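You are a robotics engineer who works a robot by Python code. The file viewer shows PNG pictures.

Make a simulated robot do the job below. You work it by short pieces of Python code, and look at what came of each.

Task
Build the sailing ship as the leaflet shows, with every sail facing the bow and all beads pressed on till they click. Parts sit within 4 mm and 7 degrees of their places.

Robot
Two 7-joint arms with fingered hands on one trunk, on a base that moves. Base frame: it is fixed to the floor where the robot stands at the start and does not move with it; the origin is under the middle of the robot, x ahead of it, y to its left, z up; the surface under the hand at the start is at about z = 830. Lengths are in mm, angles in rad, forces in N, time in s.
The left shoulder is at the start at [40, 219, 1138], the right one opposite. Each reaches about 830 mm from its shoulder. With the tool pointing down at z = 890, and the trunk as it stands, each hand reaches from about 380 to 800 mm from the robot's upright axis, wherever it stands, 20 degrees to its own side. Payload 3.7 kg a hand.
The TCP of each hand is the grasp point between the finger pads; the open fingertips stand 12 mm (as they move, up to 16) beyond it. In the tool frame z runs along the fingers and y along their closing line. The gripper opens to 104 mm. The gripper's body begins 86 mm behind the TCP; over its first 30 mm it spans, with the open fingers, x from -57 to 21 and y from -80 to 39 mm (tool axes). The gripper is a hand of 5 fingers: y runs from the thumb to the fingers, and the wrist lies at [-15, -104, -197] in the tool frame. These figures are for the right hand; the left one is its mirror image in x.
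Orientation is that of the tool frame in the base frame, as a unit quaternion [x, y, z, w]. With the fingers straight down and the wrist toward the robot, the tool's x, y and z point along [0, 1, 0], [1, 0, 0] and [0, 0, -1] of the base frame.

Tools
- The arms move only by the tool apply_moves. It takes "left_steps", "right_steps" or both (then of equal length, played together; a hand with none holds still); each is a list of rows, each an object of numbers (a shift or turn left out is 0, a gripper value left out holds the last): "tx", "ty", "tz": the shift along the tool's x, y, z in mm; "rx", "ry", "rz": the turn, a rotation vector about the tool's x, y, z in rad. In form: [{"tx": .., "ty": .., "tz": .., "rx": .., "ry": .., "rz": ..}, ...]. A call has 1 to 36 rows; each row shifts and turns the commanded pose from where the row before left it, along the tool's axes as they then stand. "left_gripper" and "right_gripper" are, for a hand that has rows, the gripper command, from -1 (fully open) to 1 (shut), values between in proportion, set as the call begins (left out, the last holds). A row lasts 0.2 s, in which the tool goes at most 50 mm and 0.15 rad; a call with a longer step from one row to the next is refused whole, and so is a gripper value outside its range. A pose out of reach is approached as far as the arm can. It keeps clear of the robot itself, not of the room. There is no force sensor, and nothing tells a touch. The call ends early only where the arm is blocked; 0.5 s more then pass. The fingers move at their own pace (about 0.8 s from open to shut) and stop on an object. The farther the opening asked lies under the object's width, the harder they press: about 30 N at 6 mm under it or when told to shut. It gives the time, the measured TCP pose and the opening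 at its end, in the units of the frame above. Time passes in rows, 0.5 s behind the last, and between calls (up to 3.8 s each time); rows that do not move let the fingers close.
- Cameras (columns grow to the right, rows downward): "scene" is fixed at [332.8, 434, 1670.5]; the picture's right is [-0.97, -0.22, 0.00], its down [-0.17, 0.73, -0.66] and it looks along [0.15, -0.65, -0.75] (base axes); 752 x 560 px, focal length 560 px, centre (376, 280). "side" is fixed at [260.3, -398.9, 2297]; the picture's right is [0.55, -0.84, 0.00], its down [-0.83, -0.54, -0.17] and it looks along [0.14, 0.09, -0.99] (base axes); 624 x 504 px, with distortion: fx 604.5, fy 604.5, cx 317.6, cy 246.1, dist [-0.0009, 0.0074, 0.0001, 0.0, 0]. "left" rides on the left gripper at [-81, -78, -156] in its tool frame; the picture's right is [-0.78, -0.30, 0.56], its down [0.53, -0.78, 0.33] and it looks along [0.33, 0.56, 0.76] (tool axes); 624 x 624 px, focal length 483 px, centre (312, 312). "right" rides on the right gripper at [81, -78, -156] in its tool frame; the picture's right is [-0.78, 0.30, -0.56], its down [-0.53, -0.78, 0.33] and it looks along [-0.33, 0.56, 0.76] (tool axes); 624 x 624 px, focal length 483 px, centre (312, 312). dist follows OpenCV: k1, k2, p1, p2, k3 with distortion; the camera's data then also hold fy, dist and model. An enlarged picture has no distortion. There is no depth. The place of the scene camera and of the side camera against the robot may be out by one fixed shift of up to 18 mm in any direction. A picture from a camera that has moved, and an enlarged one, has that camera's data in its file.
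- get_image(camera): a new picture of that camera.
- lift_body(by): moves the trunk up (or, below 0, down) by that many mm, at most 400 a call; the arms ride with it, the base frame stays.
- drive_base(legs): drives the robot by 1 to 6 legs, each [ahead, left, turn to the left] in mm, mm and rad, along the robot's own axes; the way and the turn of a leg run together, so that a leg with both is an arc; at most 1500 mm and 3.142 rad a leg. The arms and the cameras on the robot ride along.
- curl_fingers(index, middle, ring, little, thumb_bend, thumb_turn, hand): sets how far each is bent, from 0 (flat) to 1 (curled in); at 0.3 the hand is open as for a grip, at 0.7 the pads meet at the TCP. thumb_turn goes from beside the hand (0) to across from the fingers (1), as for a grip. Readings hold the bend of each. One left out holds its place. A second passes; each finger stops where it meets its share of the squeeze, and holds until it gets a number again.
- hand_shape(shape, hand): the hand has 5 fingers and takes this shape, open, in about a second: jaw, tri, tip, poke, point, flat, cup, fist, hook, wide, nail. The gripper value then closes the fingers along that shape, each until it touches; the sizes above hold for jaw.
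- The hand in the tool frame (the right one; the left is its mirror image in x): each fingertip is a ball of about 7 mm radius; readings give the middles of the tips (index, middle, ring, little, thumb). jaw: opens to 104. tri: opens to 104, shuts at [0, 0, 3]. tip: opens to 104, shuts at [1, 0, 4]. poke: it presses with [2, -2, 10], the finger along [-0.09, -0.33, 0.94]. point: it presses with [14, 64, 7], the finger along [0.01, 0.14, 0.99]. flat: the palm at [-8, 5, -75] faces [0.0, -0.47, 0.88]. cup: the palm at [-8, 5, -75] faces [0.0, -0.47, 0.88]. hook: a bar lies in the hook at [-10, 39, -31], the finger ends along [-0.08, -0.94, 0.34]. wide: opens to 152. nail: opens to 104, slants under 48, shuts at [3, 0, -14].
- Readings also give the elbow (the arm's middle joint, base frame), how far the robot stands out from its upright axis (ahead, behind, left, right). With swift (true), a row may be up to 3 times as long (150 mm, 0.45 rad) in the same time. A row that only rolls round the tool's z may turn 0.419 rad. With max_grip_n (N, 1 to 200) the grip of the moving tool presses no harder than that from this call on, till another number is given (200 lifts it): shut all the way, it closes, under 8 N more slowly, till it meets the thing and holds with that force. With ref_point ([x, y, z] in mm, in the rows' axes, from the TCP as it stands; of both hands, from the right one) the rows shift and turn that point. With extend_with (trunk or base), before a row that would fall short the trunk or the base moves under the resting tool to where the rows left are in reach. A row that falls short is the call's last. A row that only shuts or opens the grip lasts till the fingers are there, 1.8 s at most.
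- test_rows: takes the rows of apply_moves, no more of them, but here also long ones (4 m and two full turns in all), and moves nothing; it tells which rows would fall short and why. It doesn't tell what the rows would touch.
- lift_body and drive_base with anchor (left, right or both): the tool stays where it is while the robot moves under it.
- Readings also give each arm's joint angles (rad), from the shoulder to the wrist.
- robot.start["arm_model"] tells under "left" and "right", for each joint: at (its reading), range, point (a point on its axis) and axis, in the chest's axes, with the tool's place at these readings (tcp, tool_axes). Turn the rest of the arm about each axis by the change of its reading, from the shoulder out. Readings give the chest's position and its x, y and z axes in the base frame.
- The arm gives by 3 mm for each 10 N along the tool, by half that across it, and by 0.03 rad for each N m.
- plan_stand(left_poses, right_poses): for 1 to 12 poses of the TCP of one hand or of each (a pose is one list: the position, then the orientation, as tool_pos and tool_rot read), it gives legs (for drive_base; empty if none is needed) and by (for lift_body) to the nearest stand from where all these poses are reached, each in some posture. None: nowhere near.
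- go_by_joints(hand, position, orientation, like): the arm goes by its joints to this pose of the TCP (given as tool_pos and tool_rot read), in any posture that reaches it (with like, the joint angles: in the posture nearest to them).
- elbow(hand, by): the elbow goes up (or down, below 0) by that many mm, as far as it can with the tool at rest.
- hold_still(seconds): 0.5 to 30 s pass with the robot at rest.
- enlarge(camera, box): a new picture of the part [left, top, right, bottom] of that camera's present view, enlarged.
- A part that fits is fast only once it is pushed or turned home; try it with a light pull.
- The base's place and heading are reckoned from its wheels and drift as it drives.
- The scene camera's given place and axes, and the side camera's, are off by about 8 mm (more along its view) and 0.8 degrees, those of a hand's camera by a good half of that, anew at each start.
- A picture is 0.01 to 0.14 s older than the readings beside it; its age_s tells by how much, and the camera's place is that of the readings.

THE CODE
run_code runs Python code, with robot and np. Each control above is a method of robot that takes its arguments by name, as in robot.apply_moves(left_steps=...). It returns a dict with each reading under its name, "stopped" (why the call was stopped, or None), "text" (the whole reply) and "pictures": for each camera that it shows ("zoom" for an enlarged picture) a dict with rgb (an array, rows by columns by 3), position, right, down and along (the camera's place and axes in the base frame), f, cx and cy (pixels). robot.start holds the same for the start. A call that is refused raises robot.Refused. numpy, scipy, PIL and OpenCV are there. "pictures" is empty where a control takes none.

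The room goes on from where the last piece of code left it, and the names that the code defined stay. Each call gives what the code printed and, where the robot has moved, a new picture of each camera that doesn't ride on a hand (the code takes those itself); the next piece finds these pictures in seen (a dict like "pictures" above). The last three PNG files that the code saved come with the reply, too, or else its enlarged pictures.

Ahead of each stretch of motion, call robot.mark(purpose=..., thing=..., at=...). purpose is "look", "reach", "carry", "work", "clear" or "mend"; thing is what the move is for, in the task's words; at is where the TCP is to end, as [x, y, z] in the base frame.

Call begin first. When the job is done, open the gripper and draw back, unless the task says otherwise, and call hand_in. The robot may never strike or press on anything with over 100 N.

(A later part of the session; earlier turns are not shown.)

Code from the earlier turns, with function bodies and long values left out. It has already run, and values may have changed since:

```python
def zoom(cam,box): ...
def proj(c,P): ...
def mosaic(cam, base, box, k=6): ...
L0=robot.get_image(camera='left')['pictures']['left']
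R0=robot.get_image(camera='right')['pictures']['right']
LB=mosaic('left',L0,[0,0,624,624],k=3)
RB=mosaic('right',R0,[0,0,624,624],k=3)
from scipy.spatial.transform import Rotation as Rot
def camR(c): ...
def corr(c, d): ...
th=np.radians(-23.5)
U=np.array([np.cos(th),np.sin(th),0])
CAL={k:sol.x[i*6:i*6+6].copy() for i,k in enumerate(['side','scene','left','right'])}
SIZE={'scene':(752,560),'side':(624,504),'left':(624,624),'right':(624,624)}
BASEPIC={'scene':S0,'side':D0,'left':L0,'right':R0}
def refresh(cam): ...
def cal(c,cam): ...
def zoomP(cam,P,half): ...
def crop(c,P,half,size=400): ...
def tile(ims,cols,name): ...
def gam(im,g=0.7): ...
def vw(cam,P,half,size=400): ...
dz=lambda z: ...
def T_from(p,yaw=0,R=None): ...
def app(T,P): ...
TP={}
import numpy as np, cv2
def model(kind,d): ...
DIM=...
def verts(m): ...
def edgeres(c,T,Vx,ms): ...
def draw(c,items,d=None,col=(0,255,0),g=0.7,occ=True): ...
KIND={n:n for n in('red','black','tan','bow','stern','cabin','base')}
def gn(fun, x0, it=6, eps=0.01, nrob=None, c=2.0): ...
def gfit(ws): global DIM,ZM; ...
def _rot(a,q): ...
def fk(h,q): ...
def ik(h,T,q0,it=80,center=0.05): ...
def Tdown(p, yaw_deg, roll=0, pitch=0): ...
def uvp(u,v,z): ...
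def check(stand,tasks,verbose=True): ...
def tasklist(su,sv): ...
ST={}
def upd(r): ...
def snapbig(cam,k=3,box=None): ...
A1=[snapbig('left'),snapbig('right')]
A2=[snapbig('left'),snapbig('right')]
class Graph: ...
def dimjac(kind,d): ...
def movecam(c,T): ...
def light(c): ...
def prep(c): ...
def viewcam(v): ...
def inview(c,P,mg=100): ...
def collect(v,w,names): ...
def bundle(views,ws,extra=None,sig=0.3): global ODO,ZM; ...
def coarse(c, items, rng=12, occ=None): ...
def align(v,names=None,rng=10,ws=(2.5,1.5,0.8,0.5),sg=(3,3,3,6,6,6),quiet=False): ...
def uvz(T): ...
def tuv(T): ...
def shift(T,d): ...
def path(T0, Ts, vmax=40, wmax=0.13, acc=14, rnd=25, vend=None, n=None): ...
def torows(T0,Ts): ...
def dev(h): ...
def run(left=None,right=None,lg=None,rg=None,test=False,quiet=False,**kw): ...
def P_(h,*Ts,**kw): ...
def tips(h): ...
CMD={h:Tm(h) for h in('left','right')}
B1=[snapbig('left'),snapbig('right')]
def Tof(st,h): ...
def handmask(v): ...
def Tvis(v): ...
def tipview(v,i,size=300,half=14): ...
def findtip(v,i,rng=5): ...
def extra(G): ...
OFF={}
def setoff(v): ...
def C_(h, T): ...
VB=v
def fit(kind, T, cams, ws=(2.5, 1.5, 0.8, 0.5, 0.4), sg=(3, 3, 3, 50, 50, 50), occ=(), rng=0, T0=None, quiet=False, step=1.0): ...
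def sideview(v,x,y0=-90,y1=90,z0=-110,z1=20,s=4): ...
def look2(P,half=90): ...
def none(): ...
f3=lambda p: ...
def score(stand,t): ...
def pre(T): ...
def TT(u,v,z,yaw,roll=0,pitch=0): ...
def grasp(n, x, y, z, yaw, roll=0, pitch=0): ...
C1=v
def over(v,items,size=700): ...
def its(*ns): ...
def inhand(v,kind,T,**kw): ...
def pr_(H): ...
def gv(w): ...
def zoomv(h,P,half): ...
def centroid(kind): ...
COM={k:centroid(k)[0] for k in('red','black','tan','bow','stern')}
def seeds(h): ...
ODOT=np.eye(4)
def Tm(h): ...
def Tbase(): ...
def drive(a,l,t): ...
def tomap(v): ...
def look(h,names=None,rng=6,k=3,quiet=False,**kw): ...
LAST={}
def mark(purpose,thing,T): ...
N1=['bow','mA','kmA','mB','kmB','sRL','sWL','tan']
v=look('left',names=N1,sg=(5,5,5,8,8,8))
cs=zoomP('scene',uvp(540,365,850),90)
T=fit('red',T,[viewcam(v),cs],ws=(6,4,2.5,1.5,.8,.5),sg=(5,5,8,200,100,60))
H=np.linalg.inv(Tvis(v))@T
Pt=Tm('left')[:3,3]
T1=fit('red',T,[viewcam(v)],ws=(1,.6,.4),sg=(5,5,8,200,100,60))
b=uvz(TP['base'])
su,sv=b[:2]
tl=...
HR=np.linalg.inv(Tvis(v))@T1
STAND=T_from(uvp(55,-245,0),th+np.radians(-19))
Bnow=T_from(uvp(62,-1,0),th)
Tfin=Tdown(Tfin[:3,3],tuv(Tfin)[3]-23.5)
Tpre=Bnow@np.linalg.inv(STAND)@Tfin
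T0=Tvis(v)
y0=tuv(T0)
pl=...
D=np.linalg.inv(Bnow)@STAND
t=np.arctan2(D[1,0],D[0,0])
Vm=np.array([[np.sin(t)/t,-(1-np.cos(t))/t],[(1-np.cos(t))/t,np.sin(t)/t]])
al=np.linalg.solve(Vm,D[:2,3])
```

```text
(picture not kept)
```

```python
run(pl); print(ST['left_joint angles'])
drive(al[0],al[1],t); print(ST['left_width'],ST['left_joint angles'],ST['right_joint angles'])
v=look('left',rng=14,sg=(8,8,5,8,8,15))
T,H=inhand(v,'red',Tvis(v)@HR,sg=(3,3,3,100,100,50)); pr_(H); print(uvz(T))
w=look('right',rng=16,sg=(8,8,5,8,8,15))
tile([over(v,[('red',T)]+its('base'),700),over(w,[('red',T)]+its('base','black'),700)],2,'v.png')
```

```text
left t 56.0 rows 19 cmd [ 547.26   28.41  931.32 -159.59] dev [-5.38  3.07  2.28 -4.99 -0.03  5.91] w 32.9
[1.501, 0.143, -1.716, 0.904, 2.187, -1.688, -2.03]
t 58.6 base [  51.09 -243.64    0.    -19.13] {'left': (array([ 518.3 , -370.65,  931.32, -178.56]), array([-1.05,  1.38,  3.78, -0.17,  3.75,  7.97])), 'right': (array([ 503.78, -709.47, 1020.  ,   72.81]), array([ 0.22, -1.74,  0.9 ,  0.43,  2.56,  0.92]))}
32.9 [1.501, 0.138, -1.716, 0.89, 2.189, -1.696, -2.032] [1.295, 0.525, -0.55, 0.609, 1.539, -1.873, -1.527]
left vn [-1.28  1.83 -0.4  -1.03  2.74 -3.09] n 726 mad 0.063 ['black', 'base', 'sW1', 'sW2', 'yR', 'sO2']
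left vis [ 518.93 -370.66  935.09 -177.99] cmd [ 518.3  -370.65  931.32 -178.56]
fit red d [-0.36  1.62 -1.82 18.5  -2.85 -2.19] sd [0.05 0.12 0.21 5.85 3.31 1.45] n [284] mad [0.097]
in hand [ 3.33 -2.01 -5.49] axes x [1. 0. 0.] z [ 0.    0.03 -1.  ]
[ 521.03 -373.96  940.56  -88.12]
right vn [ 1.94  4.25  0.52  2.97 -1.22  0.08] n 1886 mad 0.104 ['black', 'base', 'sW1', 'sW2', 'yM', 'gM', 'yR', 'sO2', 'sRR', 'kmF', 'mF']
right vis [ 506.84 -714.   1019.78   72.95] cmd [ 503.78 -709.47 1020.     72.81]
at 59 s; pictures: scene, side, v.png
```

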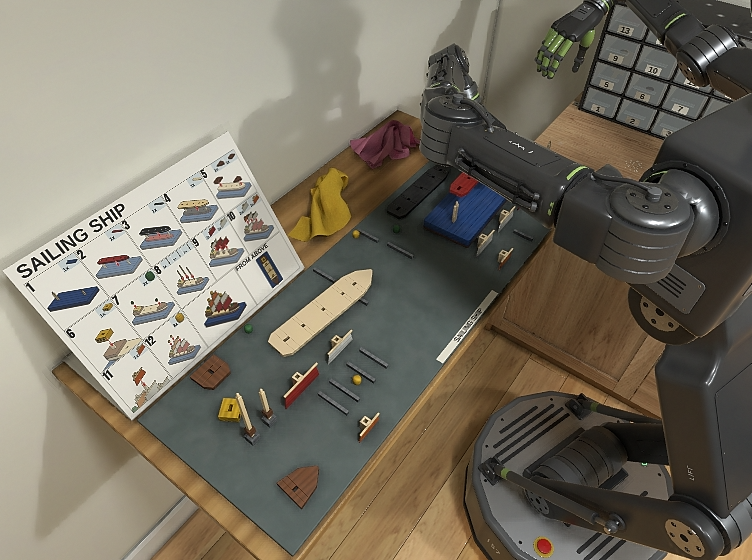

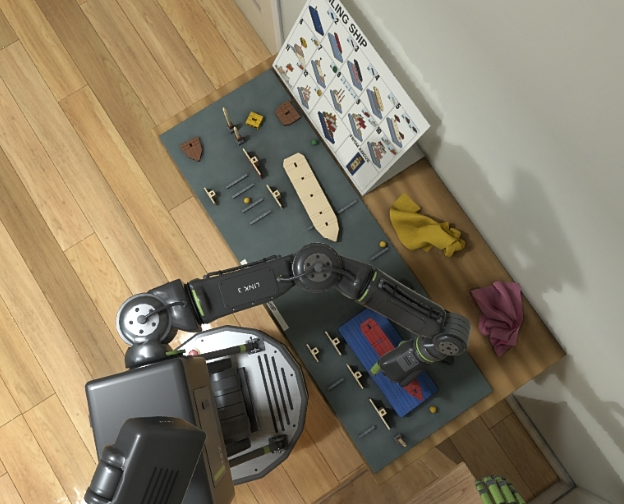

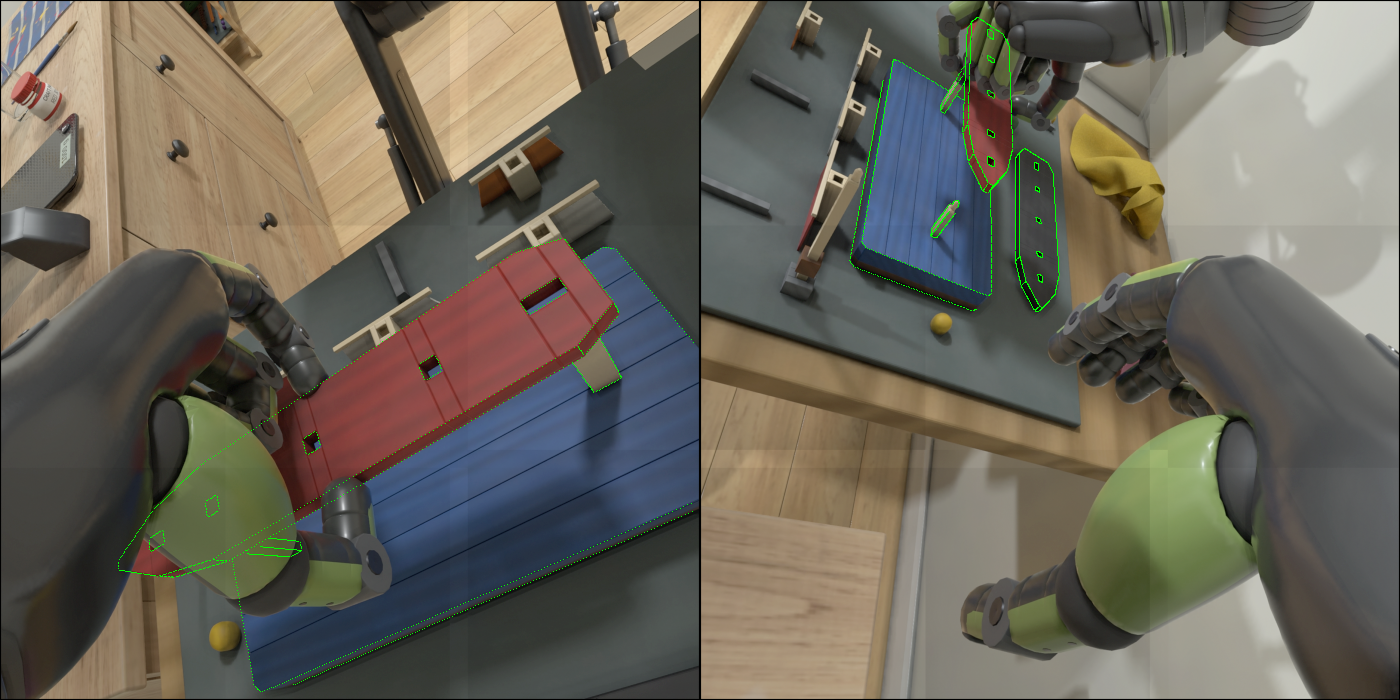

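```python
lib=r'''
def rawzoom(cam,P,half):
    # enlarged picture round the map point P, as a view (raw camera data, map frame)
    b=BASEPIC[cam]; hand=cam in('left','right'); b=cal(movecam(b,ODOT) if hand else b,cam); uv=proj(b,P); W,H=SIZE[cam]
    h=half*b['f']/((np.array(P)-b['position'])@b['along']); h=min(max(h,H/12),H/2); w=h*W/H
    u=np.clip(uv[0],w,W-w); v=np.clip(uv[1],h,H-h); z=dict(zoom(cam,[round(u-w),round(v-h),round(u+w),round(v+h)])); z['cam']=cam; z['st']=dict(ST)
    return handmask(tomap(z)) if hand else z
def hv(cam,P,half,size=500,items=(),g=.6):
    # picture for my eyes
    if cam in('left','right'): refresh(cam)
    z=rawzoom(cam,P,half)
    if cam in LAST and LAST[cam]['st']['time']==ST['time']: z['vn']=LAST[cam]['vn']
    c=crop(viewcam(z),P,half,size); c['mask']=None
    return draw(c,list(items),g=g)
def region(cam,P,half,k):
    b=refresh(cam); hand=cam in('left','right'); c=cal(movecam(b,ODOT) if hand else b,cam); uv=proj(c,P); W,H=SIZE[cam]
    h=half*c['f']/((np.array(P)-c['position'])@c['along']); box=[int(max(uv[0]-h,0)),int(max(uv[1]-h,0)),int(min(uv[0]+h,W)),int(min(uv[1]+h,H))]
    m=mosaic(cam,b,box,k=k); m['cam']=cam; m['st']=dict(ST); m['TP']={n:t.copy() for n,t in TP.items()}
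    return handmask(tomap(m)) if hand else m
def rel(T,Tt):
    D=np.linalg.inv(Tt)@T; return np.r_[D[:3,3],Rot.from_matrix(D[:3,:3]).as_rotvec()*1000]
def realign(v,names,held=(),ws=(1.2,.7,.5,.4),sg=(8,8,5,8,8,15)):
    # align again with held parts hiding what lies behind them
    for i,(k,T) in enumerate(held): v['TP'][f'_h{i}']=T; KIND[f'_h{i}']=k
    base=corr(light(v),CAL[v['cam']]); Vs={k:verts(model(k,DIM)) for k in set(KIND[n] for n in names)}; v.setdefault('vn',np.zeros(6))
    for w in ws:
        MS=collect(v,w,names); nr=sum(len(m[0]) for n,m in MS)
        if nr<30: break
        def fun(x):
            c=corr(base,x); return np.concatenate([edgeres(c,v['TP'][n],Vs[KIND[n]],m)*m[3]/0.3 for n,m in MS]+[x/np.array(sg)])
        v['vn'],C,r=gn(fun,v['vn'],it=4,nrob=nr,c=0.6)
    for i in range(len(held)): v['TP'].pop(f'_h{i}'); KIND.pop(f'_h{i}')
    if nr>=30: print(' ',v['cam'],'vn',v['vn'],'n',nr,'mad',round(np.median(np.abs(r[:nr]))*.3,3))
    return v
'''
open('/workdir/lib11.py','w').write(lib); exec(lib)
Tb=TP['base']; Pm=app(Tb,[0,0,40])
vs=region('scene',Pm,150,6); vd=region('side',Pm,150,6); vr=region('right',Pm,150,5); vr['vn']=w['vn'].copy()
refs=['base','sW1','sW2','sO2','black','yR','sRR']
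for x in(vs,vd): realign(x,refs,[('red',T)],sg=(.5,.5,.5,.5,.5,.5))
for x in(vr,v): realign(x,refs,[('red',T)])
setoff(v); print(tuv(Tvis(v)))
Tr=Tvis(v)@HR
for nm,cc in(('left',[v]),('fixed',[vs,vd]),('right+side',[vr,vd]),('all',[v,vr,vs,vd])):
    T2=fit('red',T,[viewcam(x) for x in cc],sg=(4,4,4,100,100,50),ws=(2,1.2,.8,.5,.4,.3),quiet=False); print(nm,rel(T2,Tb))
pr_(np.linalg.inv(Tvis(v))@T2)
tile([hv('left',app(T2,[-70,0,4]),45,700,[('red',T2)]),hv('right',app(T2,[70,0,-10]),55,700,[('red',T2),('base',Tb)])],2,'v.png')
```

```text
scene vn [-0.23 -0.41  0.   -0.37  0.14  0.08] n 958 mad 0.071
  side vn [-0.31 -0.03 -0.57  0.04  0.28  0.29] n 905 mad 0.096
  right vn [ 2.08  4.24  0.5   2.94 -1.41 -0.1 ] n 1558 mad 0.074
  left vn [-1.29  1.84 -0.4  -1.01  2.76 -3.11] n 720 mad 0.062
[ 518.93 -370.67  935.09 -177.99]
fit red d [ 0.   -0.   -0.01 -0.66 -0.01  0.01] sd [0.05 0.12 0.21 6.03 3.32 1.48] n [283] mad [0.091]
left [ 1.54  0.96 79.43 32.86 11.    2.51]
fit red d [ -0.01  -0.15  -0.03 -22.32  -5.12   0.58] sd [0.1  0.09 0.46 9.39 4.64 0.75] n [250, 434] mad [0.076, 0.081]
fixed [ 1.52  0.81 79.4  11.21  5.85  3.11]
fit red d [  0.07  -0.07  -0.11 -20.91  -0.94   1.53] sd [0.1  0.06 0.13 5.09 1.56 0.67] n [410, 434] mad [0.048, 0.102]
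right+side [ 1.61  0.89 79.32 12.62 10.02  4.12]
fit red d [  0.01  -0.12  -0.19 -23.51  -2.3    1.23] sd [0.04 0.04 0.05 3.72 0.61 0.39] n [277, 411, 251, 434] mad [0.048, 0.078, 0.077, 0.095]
all [ 1.55  0.84 79.24 10.02  8.66  3.82]
in hand [ 3.34 -1.89 -5.29] axes x [1. 0. 0.] z [ 0.    0.01 -1.  ]
at 59 s; pictures: v.png
```

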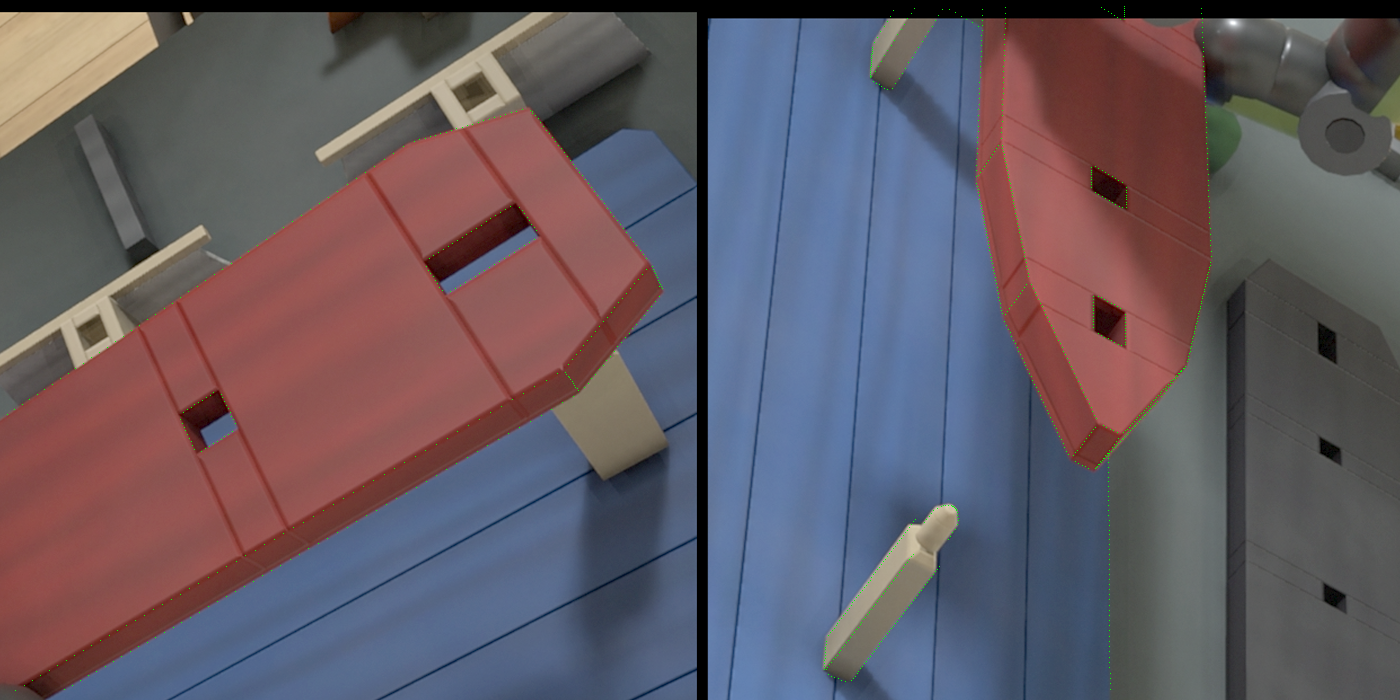

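```python
lib=r'''
HELD={}
def observe(h,kind,Texp,refs,P,half=150,cams=('left','right','scene','side'),sg=(3,3,3,100,100,50),ws=(2,1.2,.8,.5,.4,.3),occ=None,each=False,hk=None):
    vs=[]
    for c in cams:
        if c in('left','right'):
            x=region(c,P,half,(hk or 3) if c==h else 5)
            # start from the last look, carried along by the commanded move
            Tv,Tc=OFF[c]; Tn=T_from(CMD[c][:3,3]+Tv[:3,3]-Tc[:3,3],R=Tv[:3,:3]@Tc[:3,:3].T@CMD[c][:3,:3]); c0=corr(light(x),CAL[c]); A=T_from(c0['position'],R=camR(c0))
            D=np.linalg.inv(A)@Tn@np.linalg.inv(Tof(x['st'],c))@A; x['vn']=np.r_[D[:3,3],Rot.from_matrix(D[:3,:3]).as_rotvec()*1000]
            held=[(kind,Texp)] if kind else []
            s,z=coarse(viewcam(x),[(KIND[n],TP[n]) for n in refs if inview(viewcam(x),TP[n][:3,3],60)],3,held); x['vn'][:2]-=s
            realign(x,refs,held,ws=(2,1.2,.7,.5,.4)); setoff(x); LAST[c]=x
        else:
            x=region(c,P,half,6); x['vn']=VN0.get(c,np.zeros(6)).copy(); realign(x,refs,[(kind,Texp)] if kind else [],sg=(.5,.5,.5,.5,.5,.5)); VN0[c]=x['vn']
        vs.append(x)
    if not kind: return None,vs
    occ=[(KIND[n],TP[n]) for n in (occ or [])]
    if h in cams and h in HELD: Texp=Tvis(LAST[h])@HELD[h]
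    T=fit(kind,Texp,[viewcam(x) for x in vs],sg=sg,ws=ws,occ=occ)
    if each:
        for x in vs: print('   only',x['cam'],rel(fit(kind,T,[viewcam(x)],sg=sg,ws=ws[2:],occ=occ,quiet=True),T))
    if h in cams: HELD[h]=np.linalg.inv(Tvis(LAST[h]))@T; pr_(HELD[h])
    return T,vs
VN0={}
def bring(h,Tnow,Tt): return Tt@np.linalg.inv(Tnow)@CMD[h]
'''
open('/workdir/lib12.py','w').write(lib); exec(lib)
HELD['left']=np.linalg.inv(Tvis(v))@T2; setoff(vr)
up=lambda T,z:T@T_from([0,0,z])
Tt=up(Tb,57.5)
run(left=P_('left',bring('left',T2,Tt),vmax=10,acc=5,vend=3))
T2,vs=observe('left','red',Tt,refs,Pm,occ=['base']); print(rel(T2,Tb))
tile([hv('scene',app(T2,[-80,0,0]),30,500,[('red',T2),('base',Tb)])],1,'v.png')
```

```text
left t 59.8 rows 5 cmd [ 517.32 -369.2   909.58 -178.78] dev [ 0.69  2.44  3.52  5.34  3.4  11.75] w 32.9
  left vn [-0.05  2.54 -2.35 -2.03  1.35 -1.93] n 745 mad 0.067
  right vn [ 1.8   2.71 -1.06  0.71 -1.99 -2.21] n 1509 mad 0.073
  scene vn [-0.15 -0.25  0.07 -0.24  0.09  0.03] n 857 mad 0.07
  side vn [-0.28 -0.05 -0.47  0.01  0.26  0.32] n 900 mad 0.095
fit red d [ 0.12  1.1   0.03 38.75  0.27  2.01] sd [0.03 0.07 0.05 5.42 0.77 0.58] n [124, 106, 106, 84] mad [0.031, 0.102, 0.126, 0.046]
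in hand [ 3.46 -2.98 -5.33] axes x [ 1. -0.  0.] z [ 0.    0.04 -1.  ]
[-1.75  4.92 57.96 39.75  3.7   5.9 ]
at 60 s; pictures: scene, side, v.png
```

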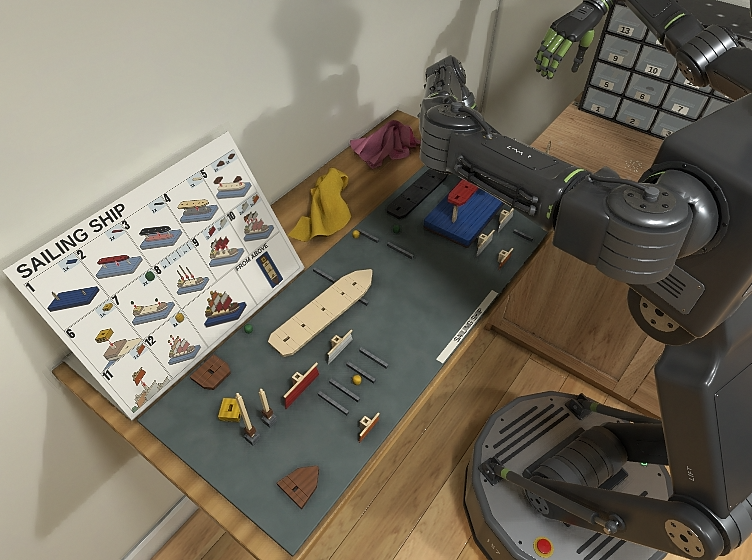

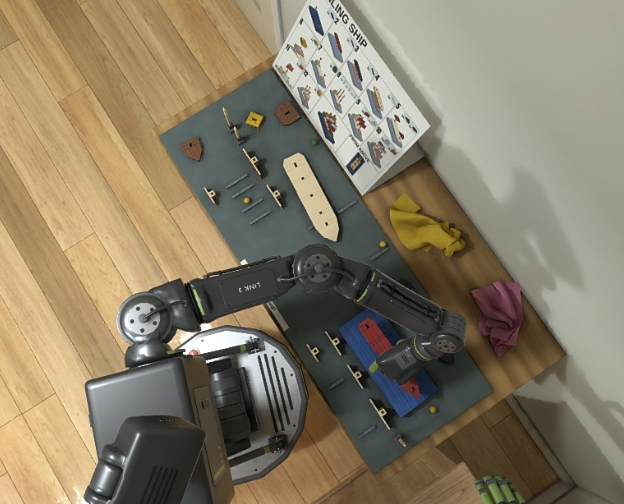

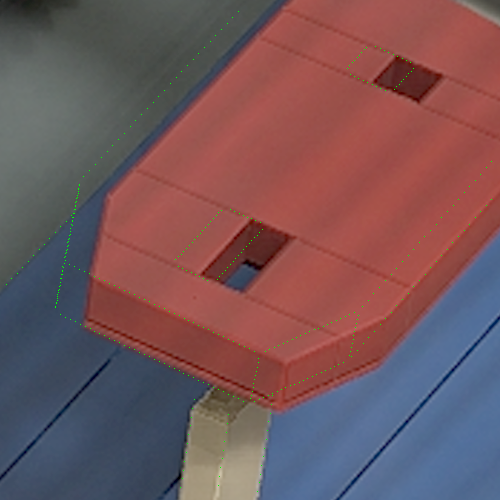

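```python
for x in vs:
    T3=fit('red',Tt,[viewcam(x)],sg=(4,4,4,100,100,50),ws=(2,1.2,.8,.5,.4,.3),rng=5,occ=its('base')); print(x['cam'],rel(T3,Tb))
    if x['cam']=='left': pr_(np.linalg.inv(Tvis(x))@T3); print(tuv(Tvis(x)),tips('left')[[0,4]])
tile([over(vs[0],[('red',T3)]+its('base','sW1','sO2'),900)],1,'v.png')
```

```text
fit red d [-1.77  1.06  0.82 18.47  4.58  4.48] sd [0.05 0.12 0.21 6.3  3.27 1.41] n [287] mad [0.083]
left [-1.77  1.06 58.32 18.47  4.58  4.48]
in hand [ 3.43  0.89 -5.68] axes x [1. 0. 0.] z [ 0.    0.02 -1.  ]
[ 521.75 -367.19  913.77 -177.98] [[ -2.3  23.2 -14.3]
 [ -3.2 -24.8 -15.2]]
fit red d [-1.84  0.93  0.35  3.94  6.06  6.49] sd [1.12 0.39 0.65 6.92 3.35 2.04] n [397] mad [0.043]
right [-1.84  0.93 57.85  3.94  6.06  6.49]
fit red d [ 0.27  1.49 -0.72  6.36 -3.89  0.96] sd [ 2.46  1.02  2.04 10.5   7.63  5.19] n [264] mad [0.052]
scene [ 0.27  1.49 56.78  6.36 -3.89  0.96]
fit red d [-1.72  0.85  1.36 49.36 -3.32  5.03] sd [ 0.15  0.2   1.9  22.13 21.74  1.72] n [409] mad [0.107]
side [-1.72  0.85 58.86 49.36 -3.32  5.03]
at 60 s; pictures: v.png
```

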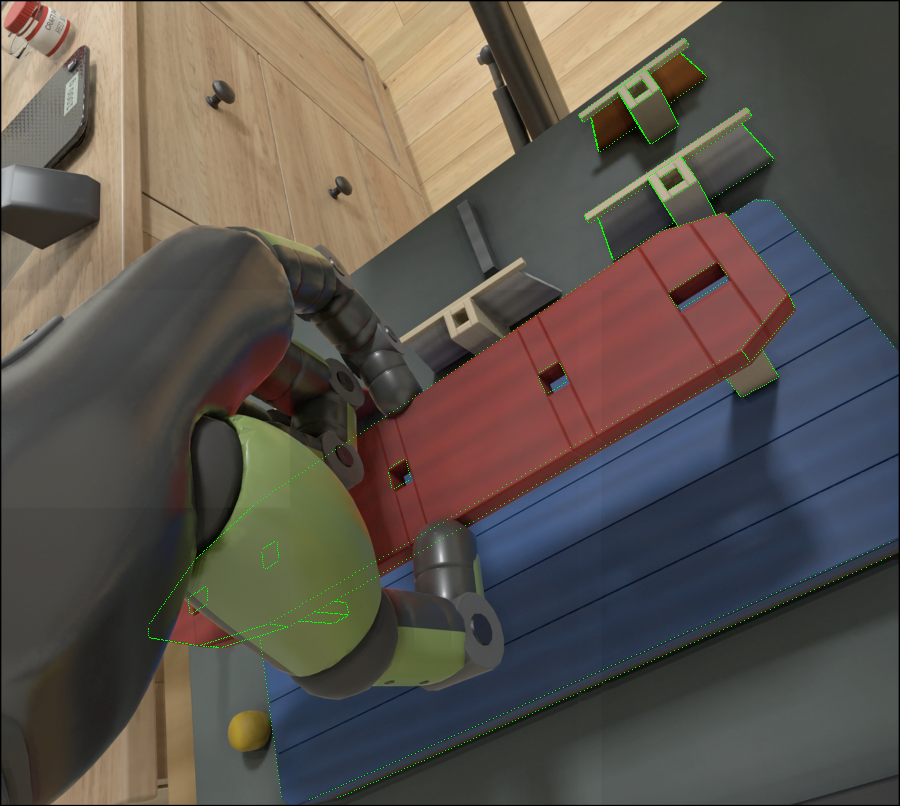

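```python
def Tcam(c): return T_from(c['position'],R=camR(c))
for nm,x in(('L0',dict(L0,st=robot.start,cam='left')),('A2',A2[0]),('B1',B1[0]),('C1',C1),('v',v),('now',vs[0]),('R0',dict(R0,st=robot.start,cam='right')),('A2r',A2[1]),('B1r',B1[1]),('nowr',vs[1])):
    D=np.linalg.inv(Tof(x['st'],x['cam']))@Tcam(x); print(nm,D[:3,3],Rot.from_matrix(D[:3,:3]).as_rotvec()*1000)
for i in range(2):
    r=robot.get_image(camera='left'); print(r.keys() if i==0 else '',r.get('time'),r.get('left_tool_pos'),r['pictures']['left']['position'],r['pictures']['left']['age_s'])
r=robot.enlarge(camera='left',box=[100,100,300,300]); print(r.get('time'),r.get('left_tool_pos'),r['pictures']['zoom']['position'],r['text'][:300]); print(ST['time'],ST['left_tool_pos'],vs[0]['position'])
none()
```

```text
L0 [ -81.11  -74.61 -155.79] [ -676.84  -672.88 -2510.87]
A2 [ -80.25  -76.38 -156.46] [ -674.27  -668.96 -2507.78]
B1 [ -81.82  -77.07 -156.68] [ -669.63  -669.3  -2509.72]
C1 [ -83.08  -75.46 -156.82] [ -671.87  -671.28 -2507.  ]
v [ -81.89  -79.55 -155.55] [ -673.11  -672.84 -2504.95]
now [ -81.97  -76.56 -155.75] [ -674.19  -672.19 -2506.13]
R0 [  80.92  -76.82 -155.48] [-674.55  674.75 2505.86]
A2r [  81.1   -77.24 -154.61] [-674.77  670.99 2507.39]
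B1r [  80.65  -77.   -155.09] [-673.13  668.77 2507.79]
nowr [  80.18  -75.24 -154.82] [-673.53  674.46 2509.34]
dict_keys(['stopped', 'text', 'taken', 'pictures']) None None [ 431.2 -495.3 1068.3] 0.133
 None None [ 431.2 -495.3 1068.3] 0.133
None None [ 431.2 -495.3 1068.3] 3.12 times; it has an f, cx and cy of its own
59.8 [328.8, -542.9, 913.1] [ 431.2 -495.3 1068.3]
at 60 s; pictures: n.png
```

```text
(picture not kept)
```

```python
LB['st']=RB['st']={k:x for k,x in robot.start.items() if k not in('pictures','arm_model')}
pool=dict(left=[LB,A1[0],A2[0],B1[0],C1,v,vs[0]],right=[RB,A1[1],A2[1],B1[1],VB,w,vs[1]])
MOUNT={}
for h in pool:
    Ds=[np.linalg.inv(Tof(x['st'],h))@Tcam(x) for x in pool[h]]
    MOUNT[h]=T_from(np.mean([d[:3,3] for d in Ds],0),R=Rot.from_matrix([d[:3,:3] for d in Ds]).mean().as_matrix()); print(h,MOUNT[h][:3,3])
def fixst(x):
    h=x['cam']; T=Tcam(x)@np.linalg.inv(MOUNT[h]); x['st']=dict(x['st']); x['st'][h+'_tool_pos']=T[:3,3]; x['st'][h+'_tool_rot']=Rot.from_matrix(T[:3,:3]).as_quat(); return x
for h,xs in(('left',[LB,A2[0],B1[0],C1]),('right',[RB,A2[1],B1[1],w])):
    offs=[]
    for x in xs:
        fixst(x)
        for i in(0,1): o,im=findtip(x,i,rng=3); offs.append(o['off'])
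    offs=np.array(offs); print(h,offs.tolist(),np.median(offs,0))
    m=np.median(offs,0)
    # move the tool frame across the line of sight so that the tips fall on their pictures
    MOUNT[h]=MOUNT[h]@T_from([-m[0],-m[1],0]); print(MOUNT[h][:3,3])
_tomap=tomap
def tomap(x): return fixst(_tomap(x))
for x in vs[:2]: fixst(x); setoff(x)
T2=fit('red',Tt@T_from([-1.8,1,.5]),[viewcam(x) for x in vs],sg=(3,3,3,100,100,50),ws=(1.2,.8,.5,.4,.3),occ=its('base')); print(rel(T2,Tb))
HELD['left']=np.linalg.inv(Tvis(vs[0]))@T2; pr_(HELD['left']); print(tuv(Tvis(vs[0])),tuv(CMD['left'])); fixst(v); print(tuv(Tvis(v))); none()
```

```text
left [ -81.72  -76.72 -156.15]
right [  81.07  -76.83 -155.21]
left [[1.4, -0.3], [0.7, -1.0], [1.3, -0.1], [0.6, -0.8], [0.3, -0.5], [0.4, -0.3], [0.3, -0.5], [0.4, -0.3]] [ 0.5 -0.4]
[ -81.11  -76.88 -156.29]
right [[-0.1, -1.3], [0.6, -0.5], [0.1, -1.3], [0.6, -0.6], [0.9, -0.9], [-0.3, -0.5], [0.9, -1.1], [-0.3, -1.3]] [ 0.35 -1.  ]
[  80.8   -77.71 -154.68]
fit red d [ 0.06 -0.14 -0.09  1.03  4.54  5.13] sd [0.04 0.03 0.05 3.6  0.61 0.38] n [248, 400, 265, 435] mad [0.036, 0.052, 0.067, 0.115]
[-1.74  0.86 57.91  1.03  4.54  5.13]
in hand [ 4.24  0.55 -5.66] axes x [ 1. -0.  0.] z [ 0.    0.01 -1.  ]
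[ 521.19 -366.43  913.38 -178.03] [ 517.32 -369.2   909.58 -178.78]
[ 521.22 -369.71  934.49 -178.12]
at 60 s; pictures: n.png
```

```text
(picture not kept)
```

```python
Tc=bring('left',T2,up(Tb,51))
run(left=[shift(Tc,dz(6)),shift(Tc,dz(3)),Tc])
T2,vs=observe('left','red',up(Tb,51),refs,Pm,occ=['base']); print(rel(T2,Tb),tuv(Tvis(vs[0]))-tuv(CMD['left']))
tile([hv('scene',app(T2,[-80,0,0]),30,500,[('red',T2),('base',Tb)])],1,'v.png')
```

```text
left t 60.8 rows 3 cmd [ 516.51 -370.99  902.67 -179.07] dev [ 0.25  2.59  2.43 -0.68  4.51  6.9 ] w 32.9
  left vn [ 1.42  1.98 -0.75  0.02 -0.23 -0.2 ] n 754 mad 0.068
  right vn [ 1.82  2.78 -1.03  0.69 -1.97 -2.1 ] n 1456 mad 0.073
  scene vn [-0.17 -0.23 -0.01 -0.24  0.1  -0.02] n 841 mad 0.075
  side vn [-0.29 -0.05 -0.51  0.02  0.26  0.29] n 877 mad 0.092
fit red d [ 0.02 -0.1   0.06  7.76 -1.6   0.17] sd [0.05 0.03 0.05 3.67 0.65 0.41] n [282, 397, 267, 438] mad [0.146, 0.055, 0.07, 0.156]
in hand [ 4.27  0.65 -5.72] axes x [ 1. -0.  0.] z [ 0.    0.01 -1.  ]
[ 0.1   0.08 50.29  2.66 -8.27 -4.38] [4.07 2.66 2.98 0.48]
at 61 s; pictures: scene, side, v.png
```

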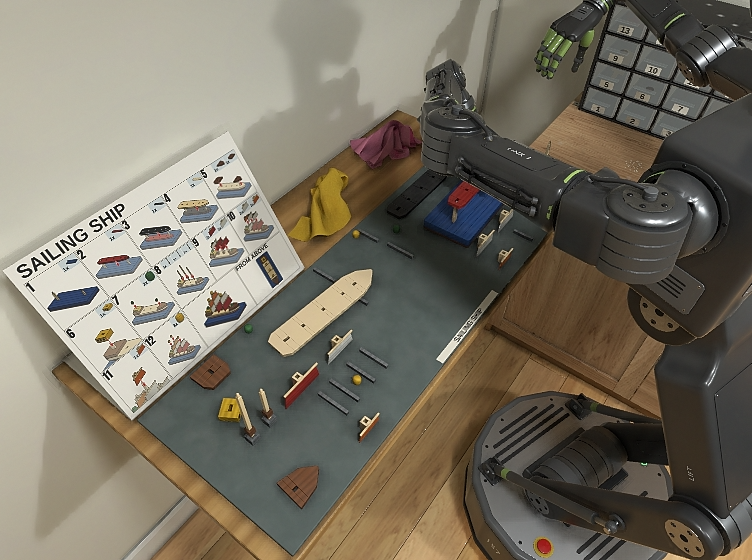

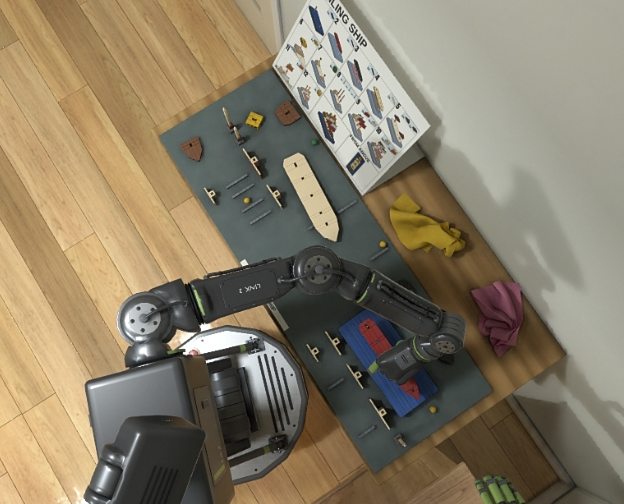

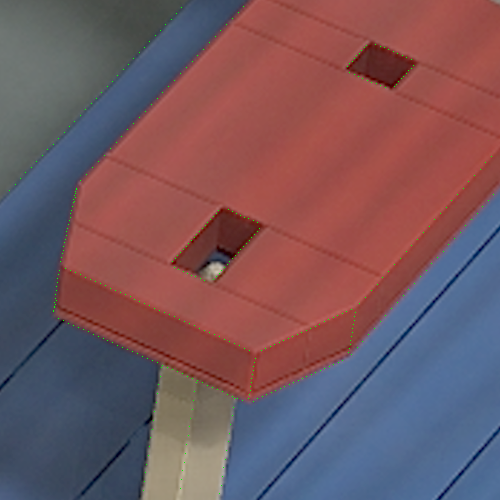

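```python
def blend(Ta,Tb_,f):
    D=np.linalg.inv(Ta)@Tb_; return Ta@T_from(D[:3,3]*f,R=Rot.from_rotvec(Rot.from_matrix(D[:3,:3]).as_rotvec()*f).as_matrix())
def bring2(h,Tnow,Tt,fr=0.5):
    # full correction of place, part of the turn
    Tg_=blend(Tnow,Tt,fr); Tg_[:3,3]=Tt[:3,3]; return bring(h,Tnow,Tg_)
Tc=bring2('left',T2,up(Tb,28))
run(left=P_('left',Tc,vmax=4.5,acc=3,vend=4))
T2,vs=observe('left','red',up(Tb,28),refs,Pm,occ=['base'],cams=('left','right')); print(rel(T2,Tb),tuv(Tvis(vs[0]))-tuv(CMD['left']))
tile([hv('right',app(T2,[30,0,0]),80,600,[('red',T2),('base',Tb)])],1,'v.png')
```

```text
left t 62.3 rows 6 cmd [ 516.39 -370.86  880.39 -178.95] dev [ 0.36  2.46  3.71 -3.09  1.96  4.71] w 32.9
  left vn [ 0.05  2.03 -1.56  1.57 -1.48 -2.88] n 782 mad 0.068
  right vn [ 1.59  2.8  -1.03  0.83 -1.75 -2.07] n 1409 mad 0.069
fit red d [-0.3   0.11 -0.13 -3.65 18.77  3.53] sd [0.05 0.05 0.07 4.01 0.94 0.59] n [258, 358] mad [0.067, 0.043]
in hand [ 3.97  0.54 -5.6 ] axes x [ 1.   -0.01  0.02] z [ 0.02  0.01 -1.  ]
[ 0.05 -0.31 28.59 -0.94 13.42 -1.34] [3.67 2.29 3.7  0.33]
at 62 s; pictures: scene, side, v.png
```

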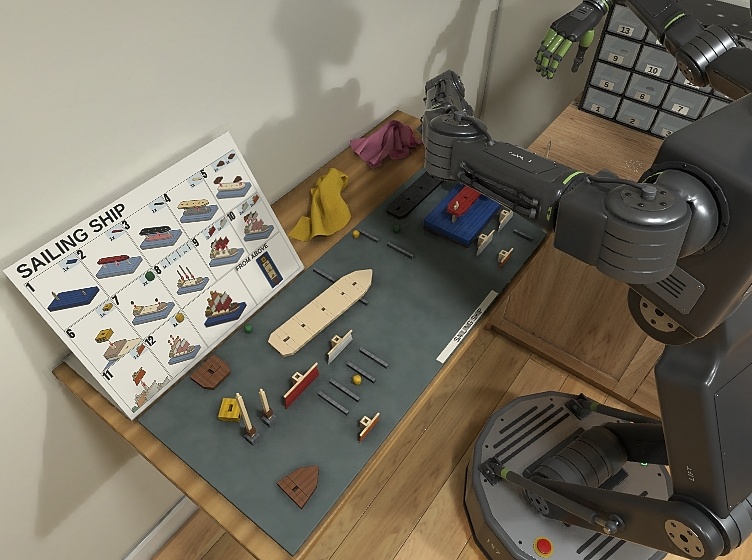

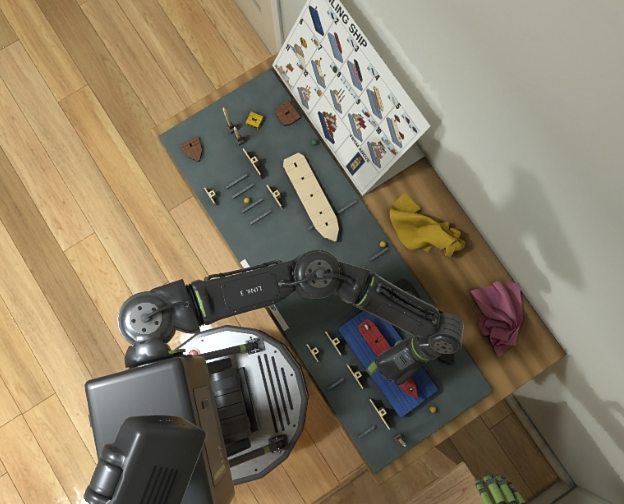

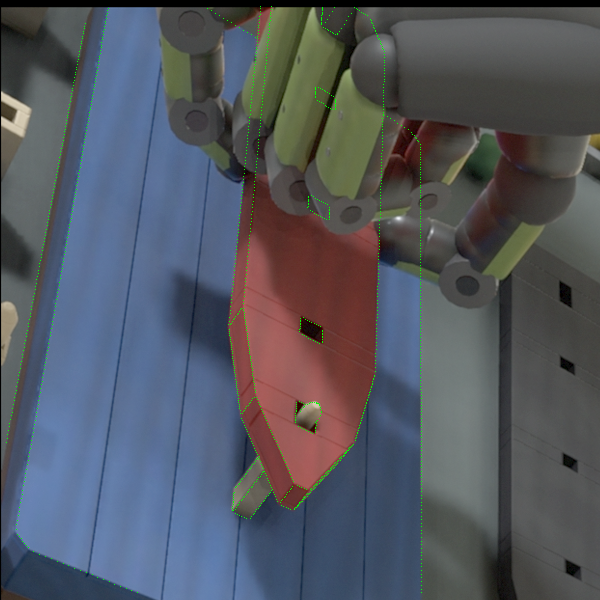

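```python
Tc=shift(CMD['left'],dz(-28.3))
run(left=P_('left',Tc,vmax=8,acc=4,vend=3))
mark('clear','red hull',shift(Tc,dz(70)))
run(left=[Tc],lg=gv(47))
upd(robot.hand_shape(shape='nail',hand='right'))
TP['red']=Tb.copy()
print(uvz(TP['black']),uvz(TP['tan']))
TgK=grasp('black',COM['black'],0,831,90); TgT=grasp('tan',0,0,849,90); print(tuv(TgK),tuv(TgT))
pl=P_('left',shift(Tc,dz(75)),C_('left',TT(540,-200,975,-125)),C_('left',TT(575,-40,960,-60)),C_('left',shift(TgT,dz(75))),wmax=0.145)
pr=[CMD['right']]*8+P_('right',C_('right',TT(600,-480,1010,25)),C_('right',shift(TgK,dz(110))),C_('right',shift(TgK,dz(45))),vend=9)
print(len(pl),len(pr),min(np.linalg.norm(a[:3,3]-b[:3,3]) for a,b in zip(pl+[pl[-1]]*20,pr)))
run(pl,pr,test=True); none()
```

```text
left t 64.0 rows 6 cmd [ 516.39 -370.86  852.09 -178.95] dev [ 0.88  1.27  3.61 -3.08  1.98  7.49] w 32.9
left t 65.3 rows 1 cmd [ 516.39 -370.86  852.09 -178.95] dev [-1.46  2.65  5.01 -4.17  0.28  4.72] w 48.7
[ 643.12 -348.62  837.3   -90.45] [591.62  58.84 842.58 -96.83]
[ 643.15 -345.25  831.     -0.45] [591.62  58.84 849.    -6.83]
25 24 356.91595225986924
every row is in reach
left fingertips at the last pose, as now bent (base frame): [[585.0, -195.0, 936.0], [560.0, -169.0, 969.0], [565.0, -154.0, 977.0], [570.0, -144.0, 984.0], [530.0, -162.0, 936.0]]
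right fingertips at the last pose, as now bent (base frame): [[502.0, -593.0, 874.0], [442.0, -576.0, 922.0], [433.0, -589.0, 929.0], [427.0, -599.0, 937.0], [395.0, -545.0, 874.0]]
at 67 s; pictures: scene, side, n.png
```

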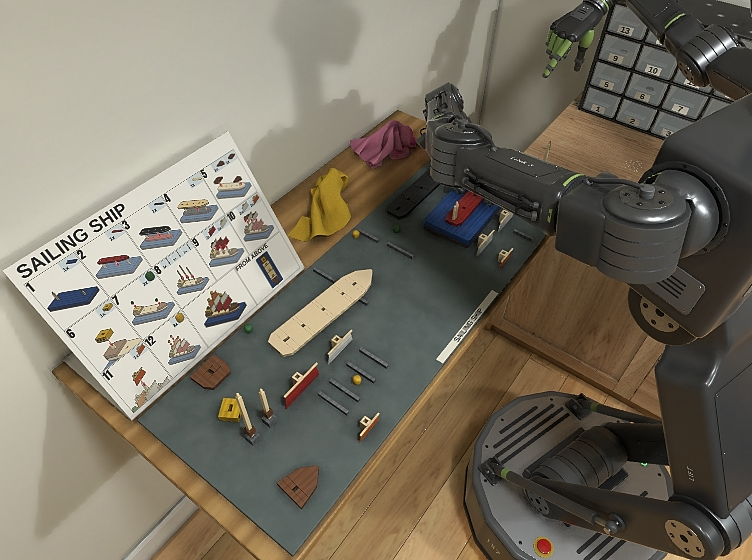

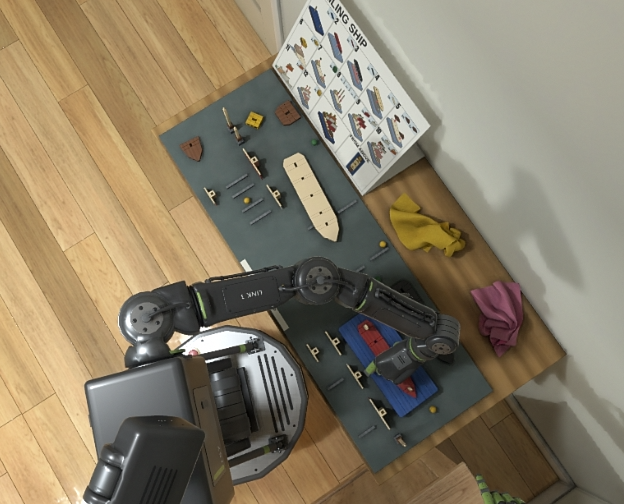

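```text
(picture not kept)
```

```python
mark('reach','black hull',TgK)
run(pl,pr,rg=gv(55)); print(tips('right')[[0,4]],ST['right_joint angles'],ST['left_joint angles'])
w=look('right',rng=6,sg=(8,8,5,8,8,15))
tile([over(w,its('black','base','red'),700),hv('scene',uvp(600,-345,870),70,700,its('red'))],2,'v.png')
```

```text
left t 73.6 rows 25 cmd [587.95  56.55 920.3   -7.16] dev [-3.21  1.53  0.7  -0.76  7.76  7.06] w 48.4
right t 73.6 rows 25 cmd [ 640.27 -343.42  875.08   -0.78] dev [-1.16  0.85  1.12 -5.98  2.24  5.06] w 55.5
[[  0.   35.8  -8.2]
 [  0.2 -35.7  -9. ]] [1.121, -0.017, -1.278, 1.1, 0.583, -1.136, 0.805] [1.513, 1.669, -1.812, 2.035, 0.948, -0.81, 0.853]
right vn [ 1.09 -0.2   1.    1.06  0.03 -3.46] n 258 mad 0.05 ['black', 'base']
right vis [ 641.57 -342.42  877.02   -0.31] cmd [ 640.27 -343.42  875.08   -0.78]
at 74 s; pictures: scene, side, v.png
```

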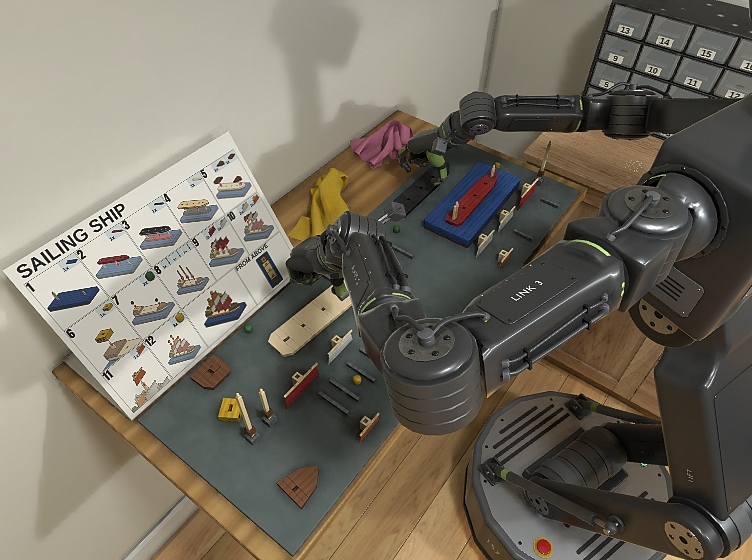

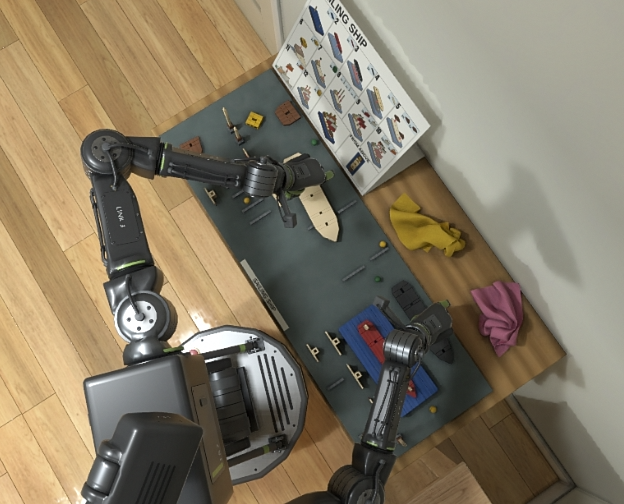

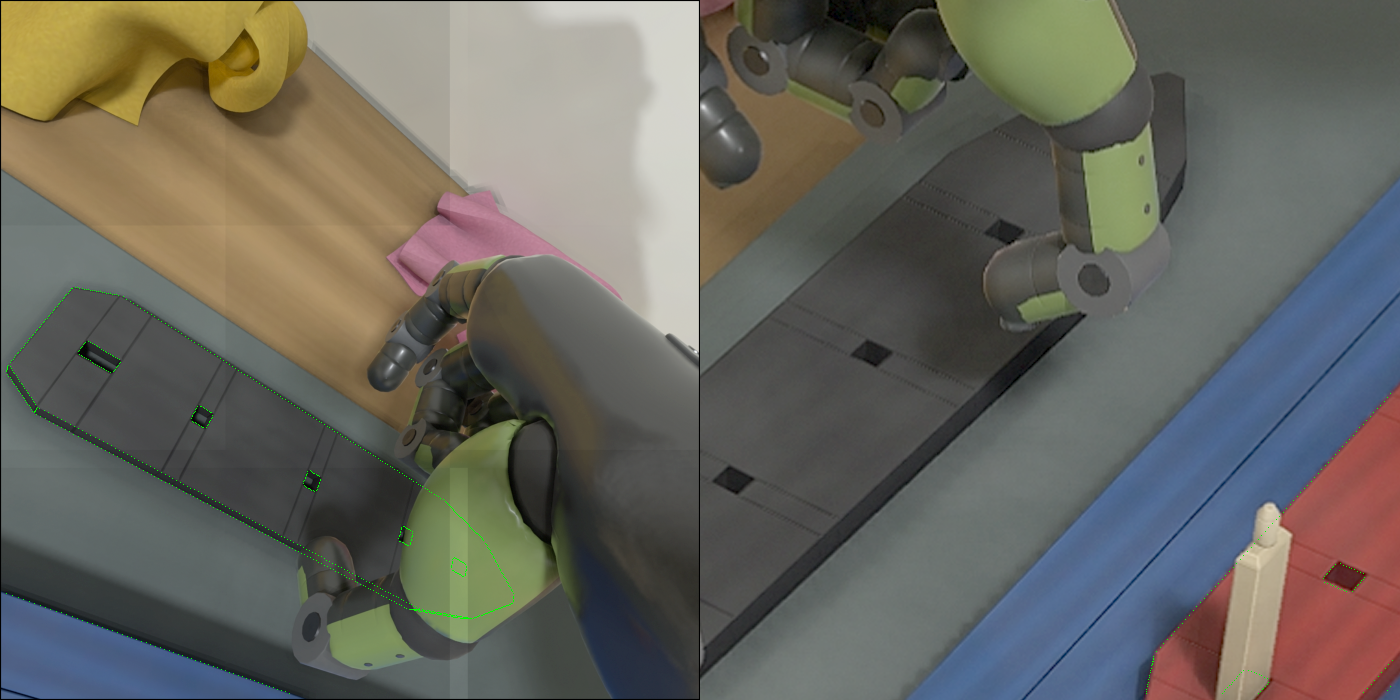

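```python
TgK=grasp('black',COM['black'],0,829.5,90)
run(right=P_('right',C_('right',shift(TgK,dz(14))),vmax=14,acc=6,vend=4),rg=gv(51)); print(tips('right')[[0,4]])
_,vs=observe('right',None,None,['black','base','red'],TP['black'][:3,3],170,cams=('right',))
def tipsin(h,T): return app(np.linalg.inv(T)@Tvis(LAST[h]),tips(h))
print(tipsin('right',TP['black'])[[0,4]])
tile([hv('scene',uvp(630,-345,850),55,600,its('black'))],1,'v.png')
```

```text
right t 75.0 rows 5 cmd [ 641.85 -346.25  841.56   -0.91] dev [ 0.55  0.86  1.34 -2.29  1.53  7.36] w 51.7
[[ -0.8  32.7 -11.2]
 [ -0.2 -33.3 -12.6]]
  right vn [ 1.45 -2.17  1.89 -2.77 -4.91 -3.87] n 284 mad 0.033
[[ -3.03  33.32  17.04]
 [ -3.46 -32.67  18.92]]
at 75 s; pictures: scene, side, v.png
```

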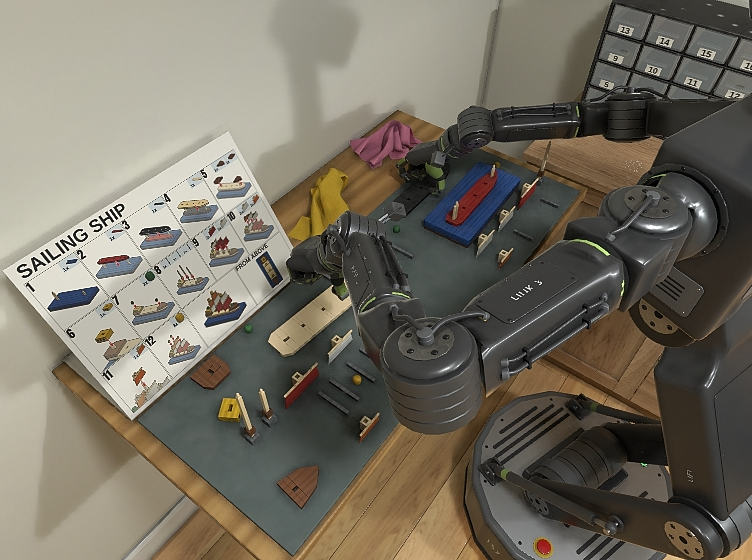

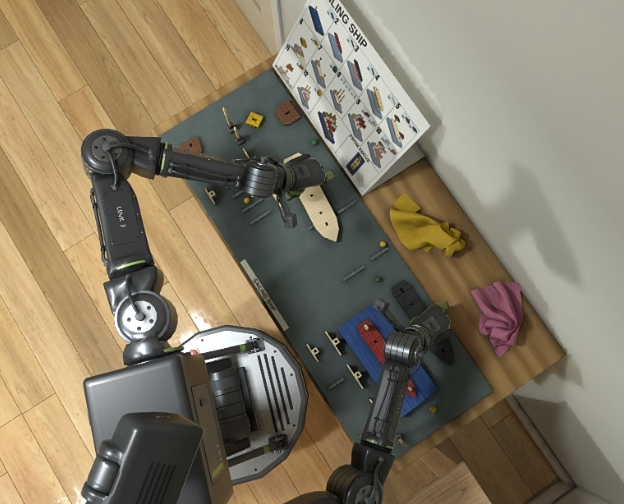

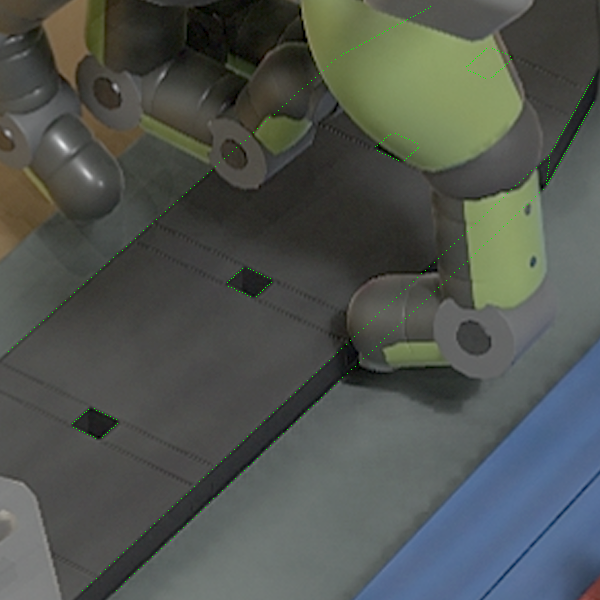

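```python
run(right=P_('right',shift(CMD['right'],dz(-14.5)-0.3*U),vmax=6,acc=5,vend=3))
run(right=[CMD['right']],rg=1,max_grip_n=6); print(tips('right')[[0,4]])
mark('carry','black hull',up(Tb,10))
run(right=[shift(CMD['right'],dz(z)) for z in(6,13,18)]); print(tips('right')[[0,4]])
Tp=TP.pop('black'); HELD.pop('right',None)
vs=[region(c,Tp[:3,3],140,6) for c in('scene','side')]
for x in vs: x['vn']=VN0[x['cam']]
T2=fit('black',up(Tp,15),[viewcam(x) for x in vs],ws=(6,4,2.5,1.5,.8,.5),sg=(5,5,8,200,100,60)); print(rel(T2,Tp))
tile([hv('scene',uvp(630,-345,860),110,600,[('black',T2)]),hv('right',uvp(643,-345,860),60,600)],2,'v.png')
```

```text
right t 76.0 rows 4 cmd [ 641.55 -346.25  827.06   -0.91] dev [-1.06  0.24  7.04 -1.19 -4.02  7.34] w 50.9
right t 76.7 rows 1 cmd [ 641.55 -346.25  827.06   -0.91] dev [-2.48  0.5   4.84 -1.74 -1.24  5.67] w 44.5
[[  1.4  30.3 -14.2]
 [  0.6 -30.5 -15.3]]
right t 77.8 rows 3 cmd [ 641.55 -346.25  845.06   -0.91] dev [-2.68  0.96  2.24 -1.18  3.19  7.36] w 43.5
[[  0.7  29.4 -13.6]
 [  2.5 -29.3 -15.4]]
fit black d [ -1.16   0.66  -0.3   -7.37   3.4  -13.29] sd [0.12 0.1  0.2  7.35 2.91 1.09] n [408, 496] mad [0.125, 0.133]
[ -1.16   0.66  14.7   -7.37   3.4  -13.29]
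at 78 s; pictures: scene, side, v.png
```

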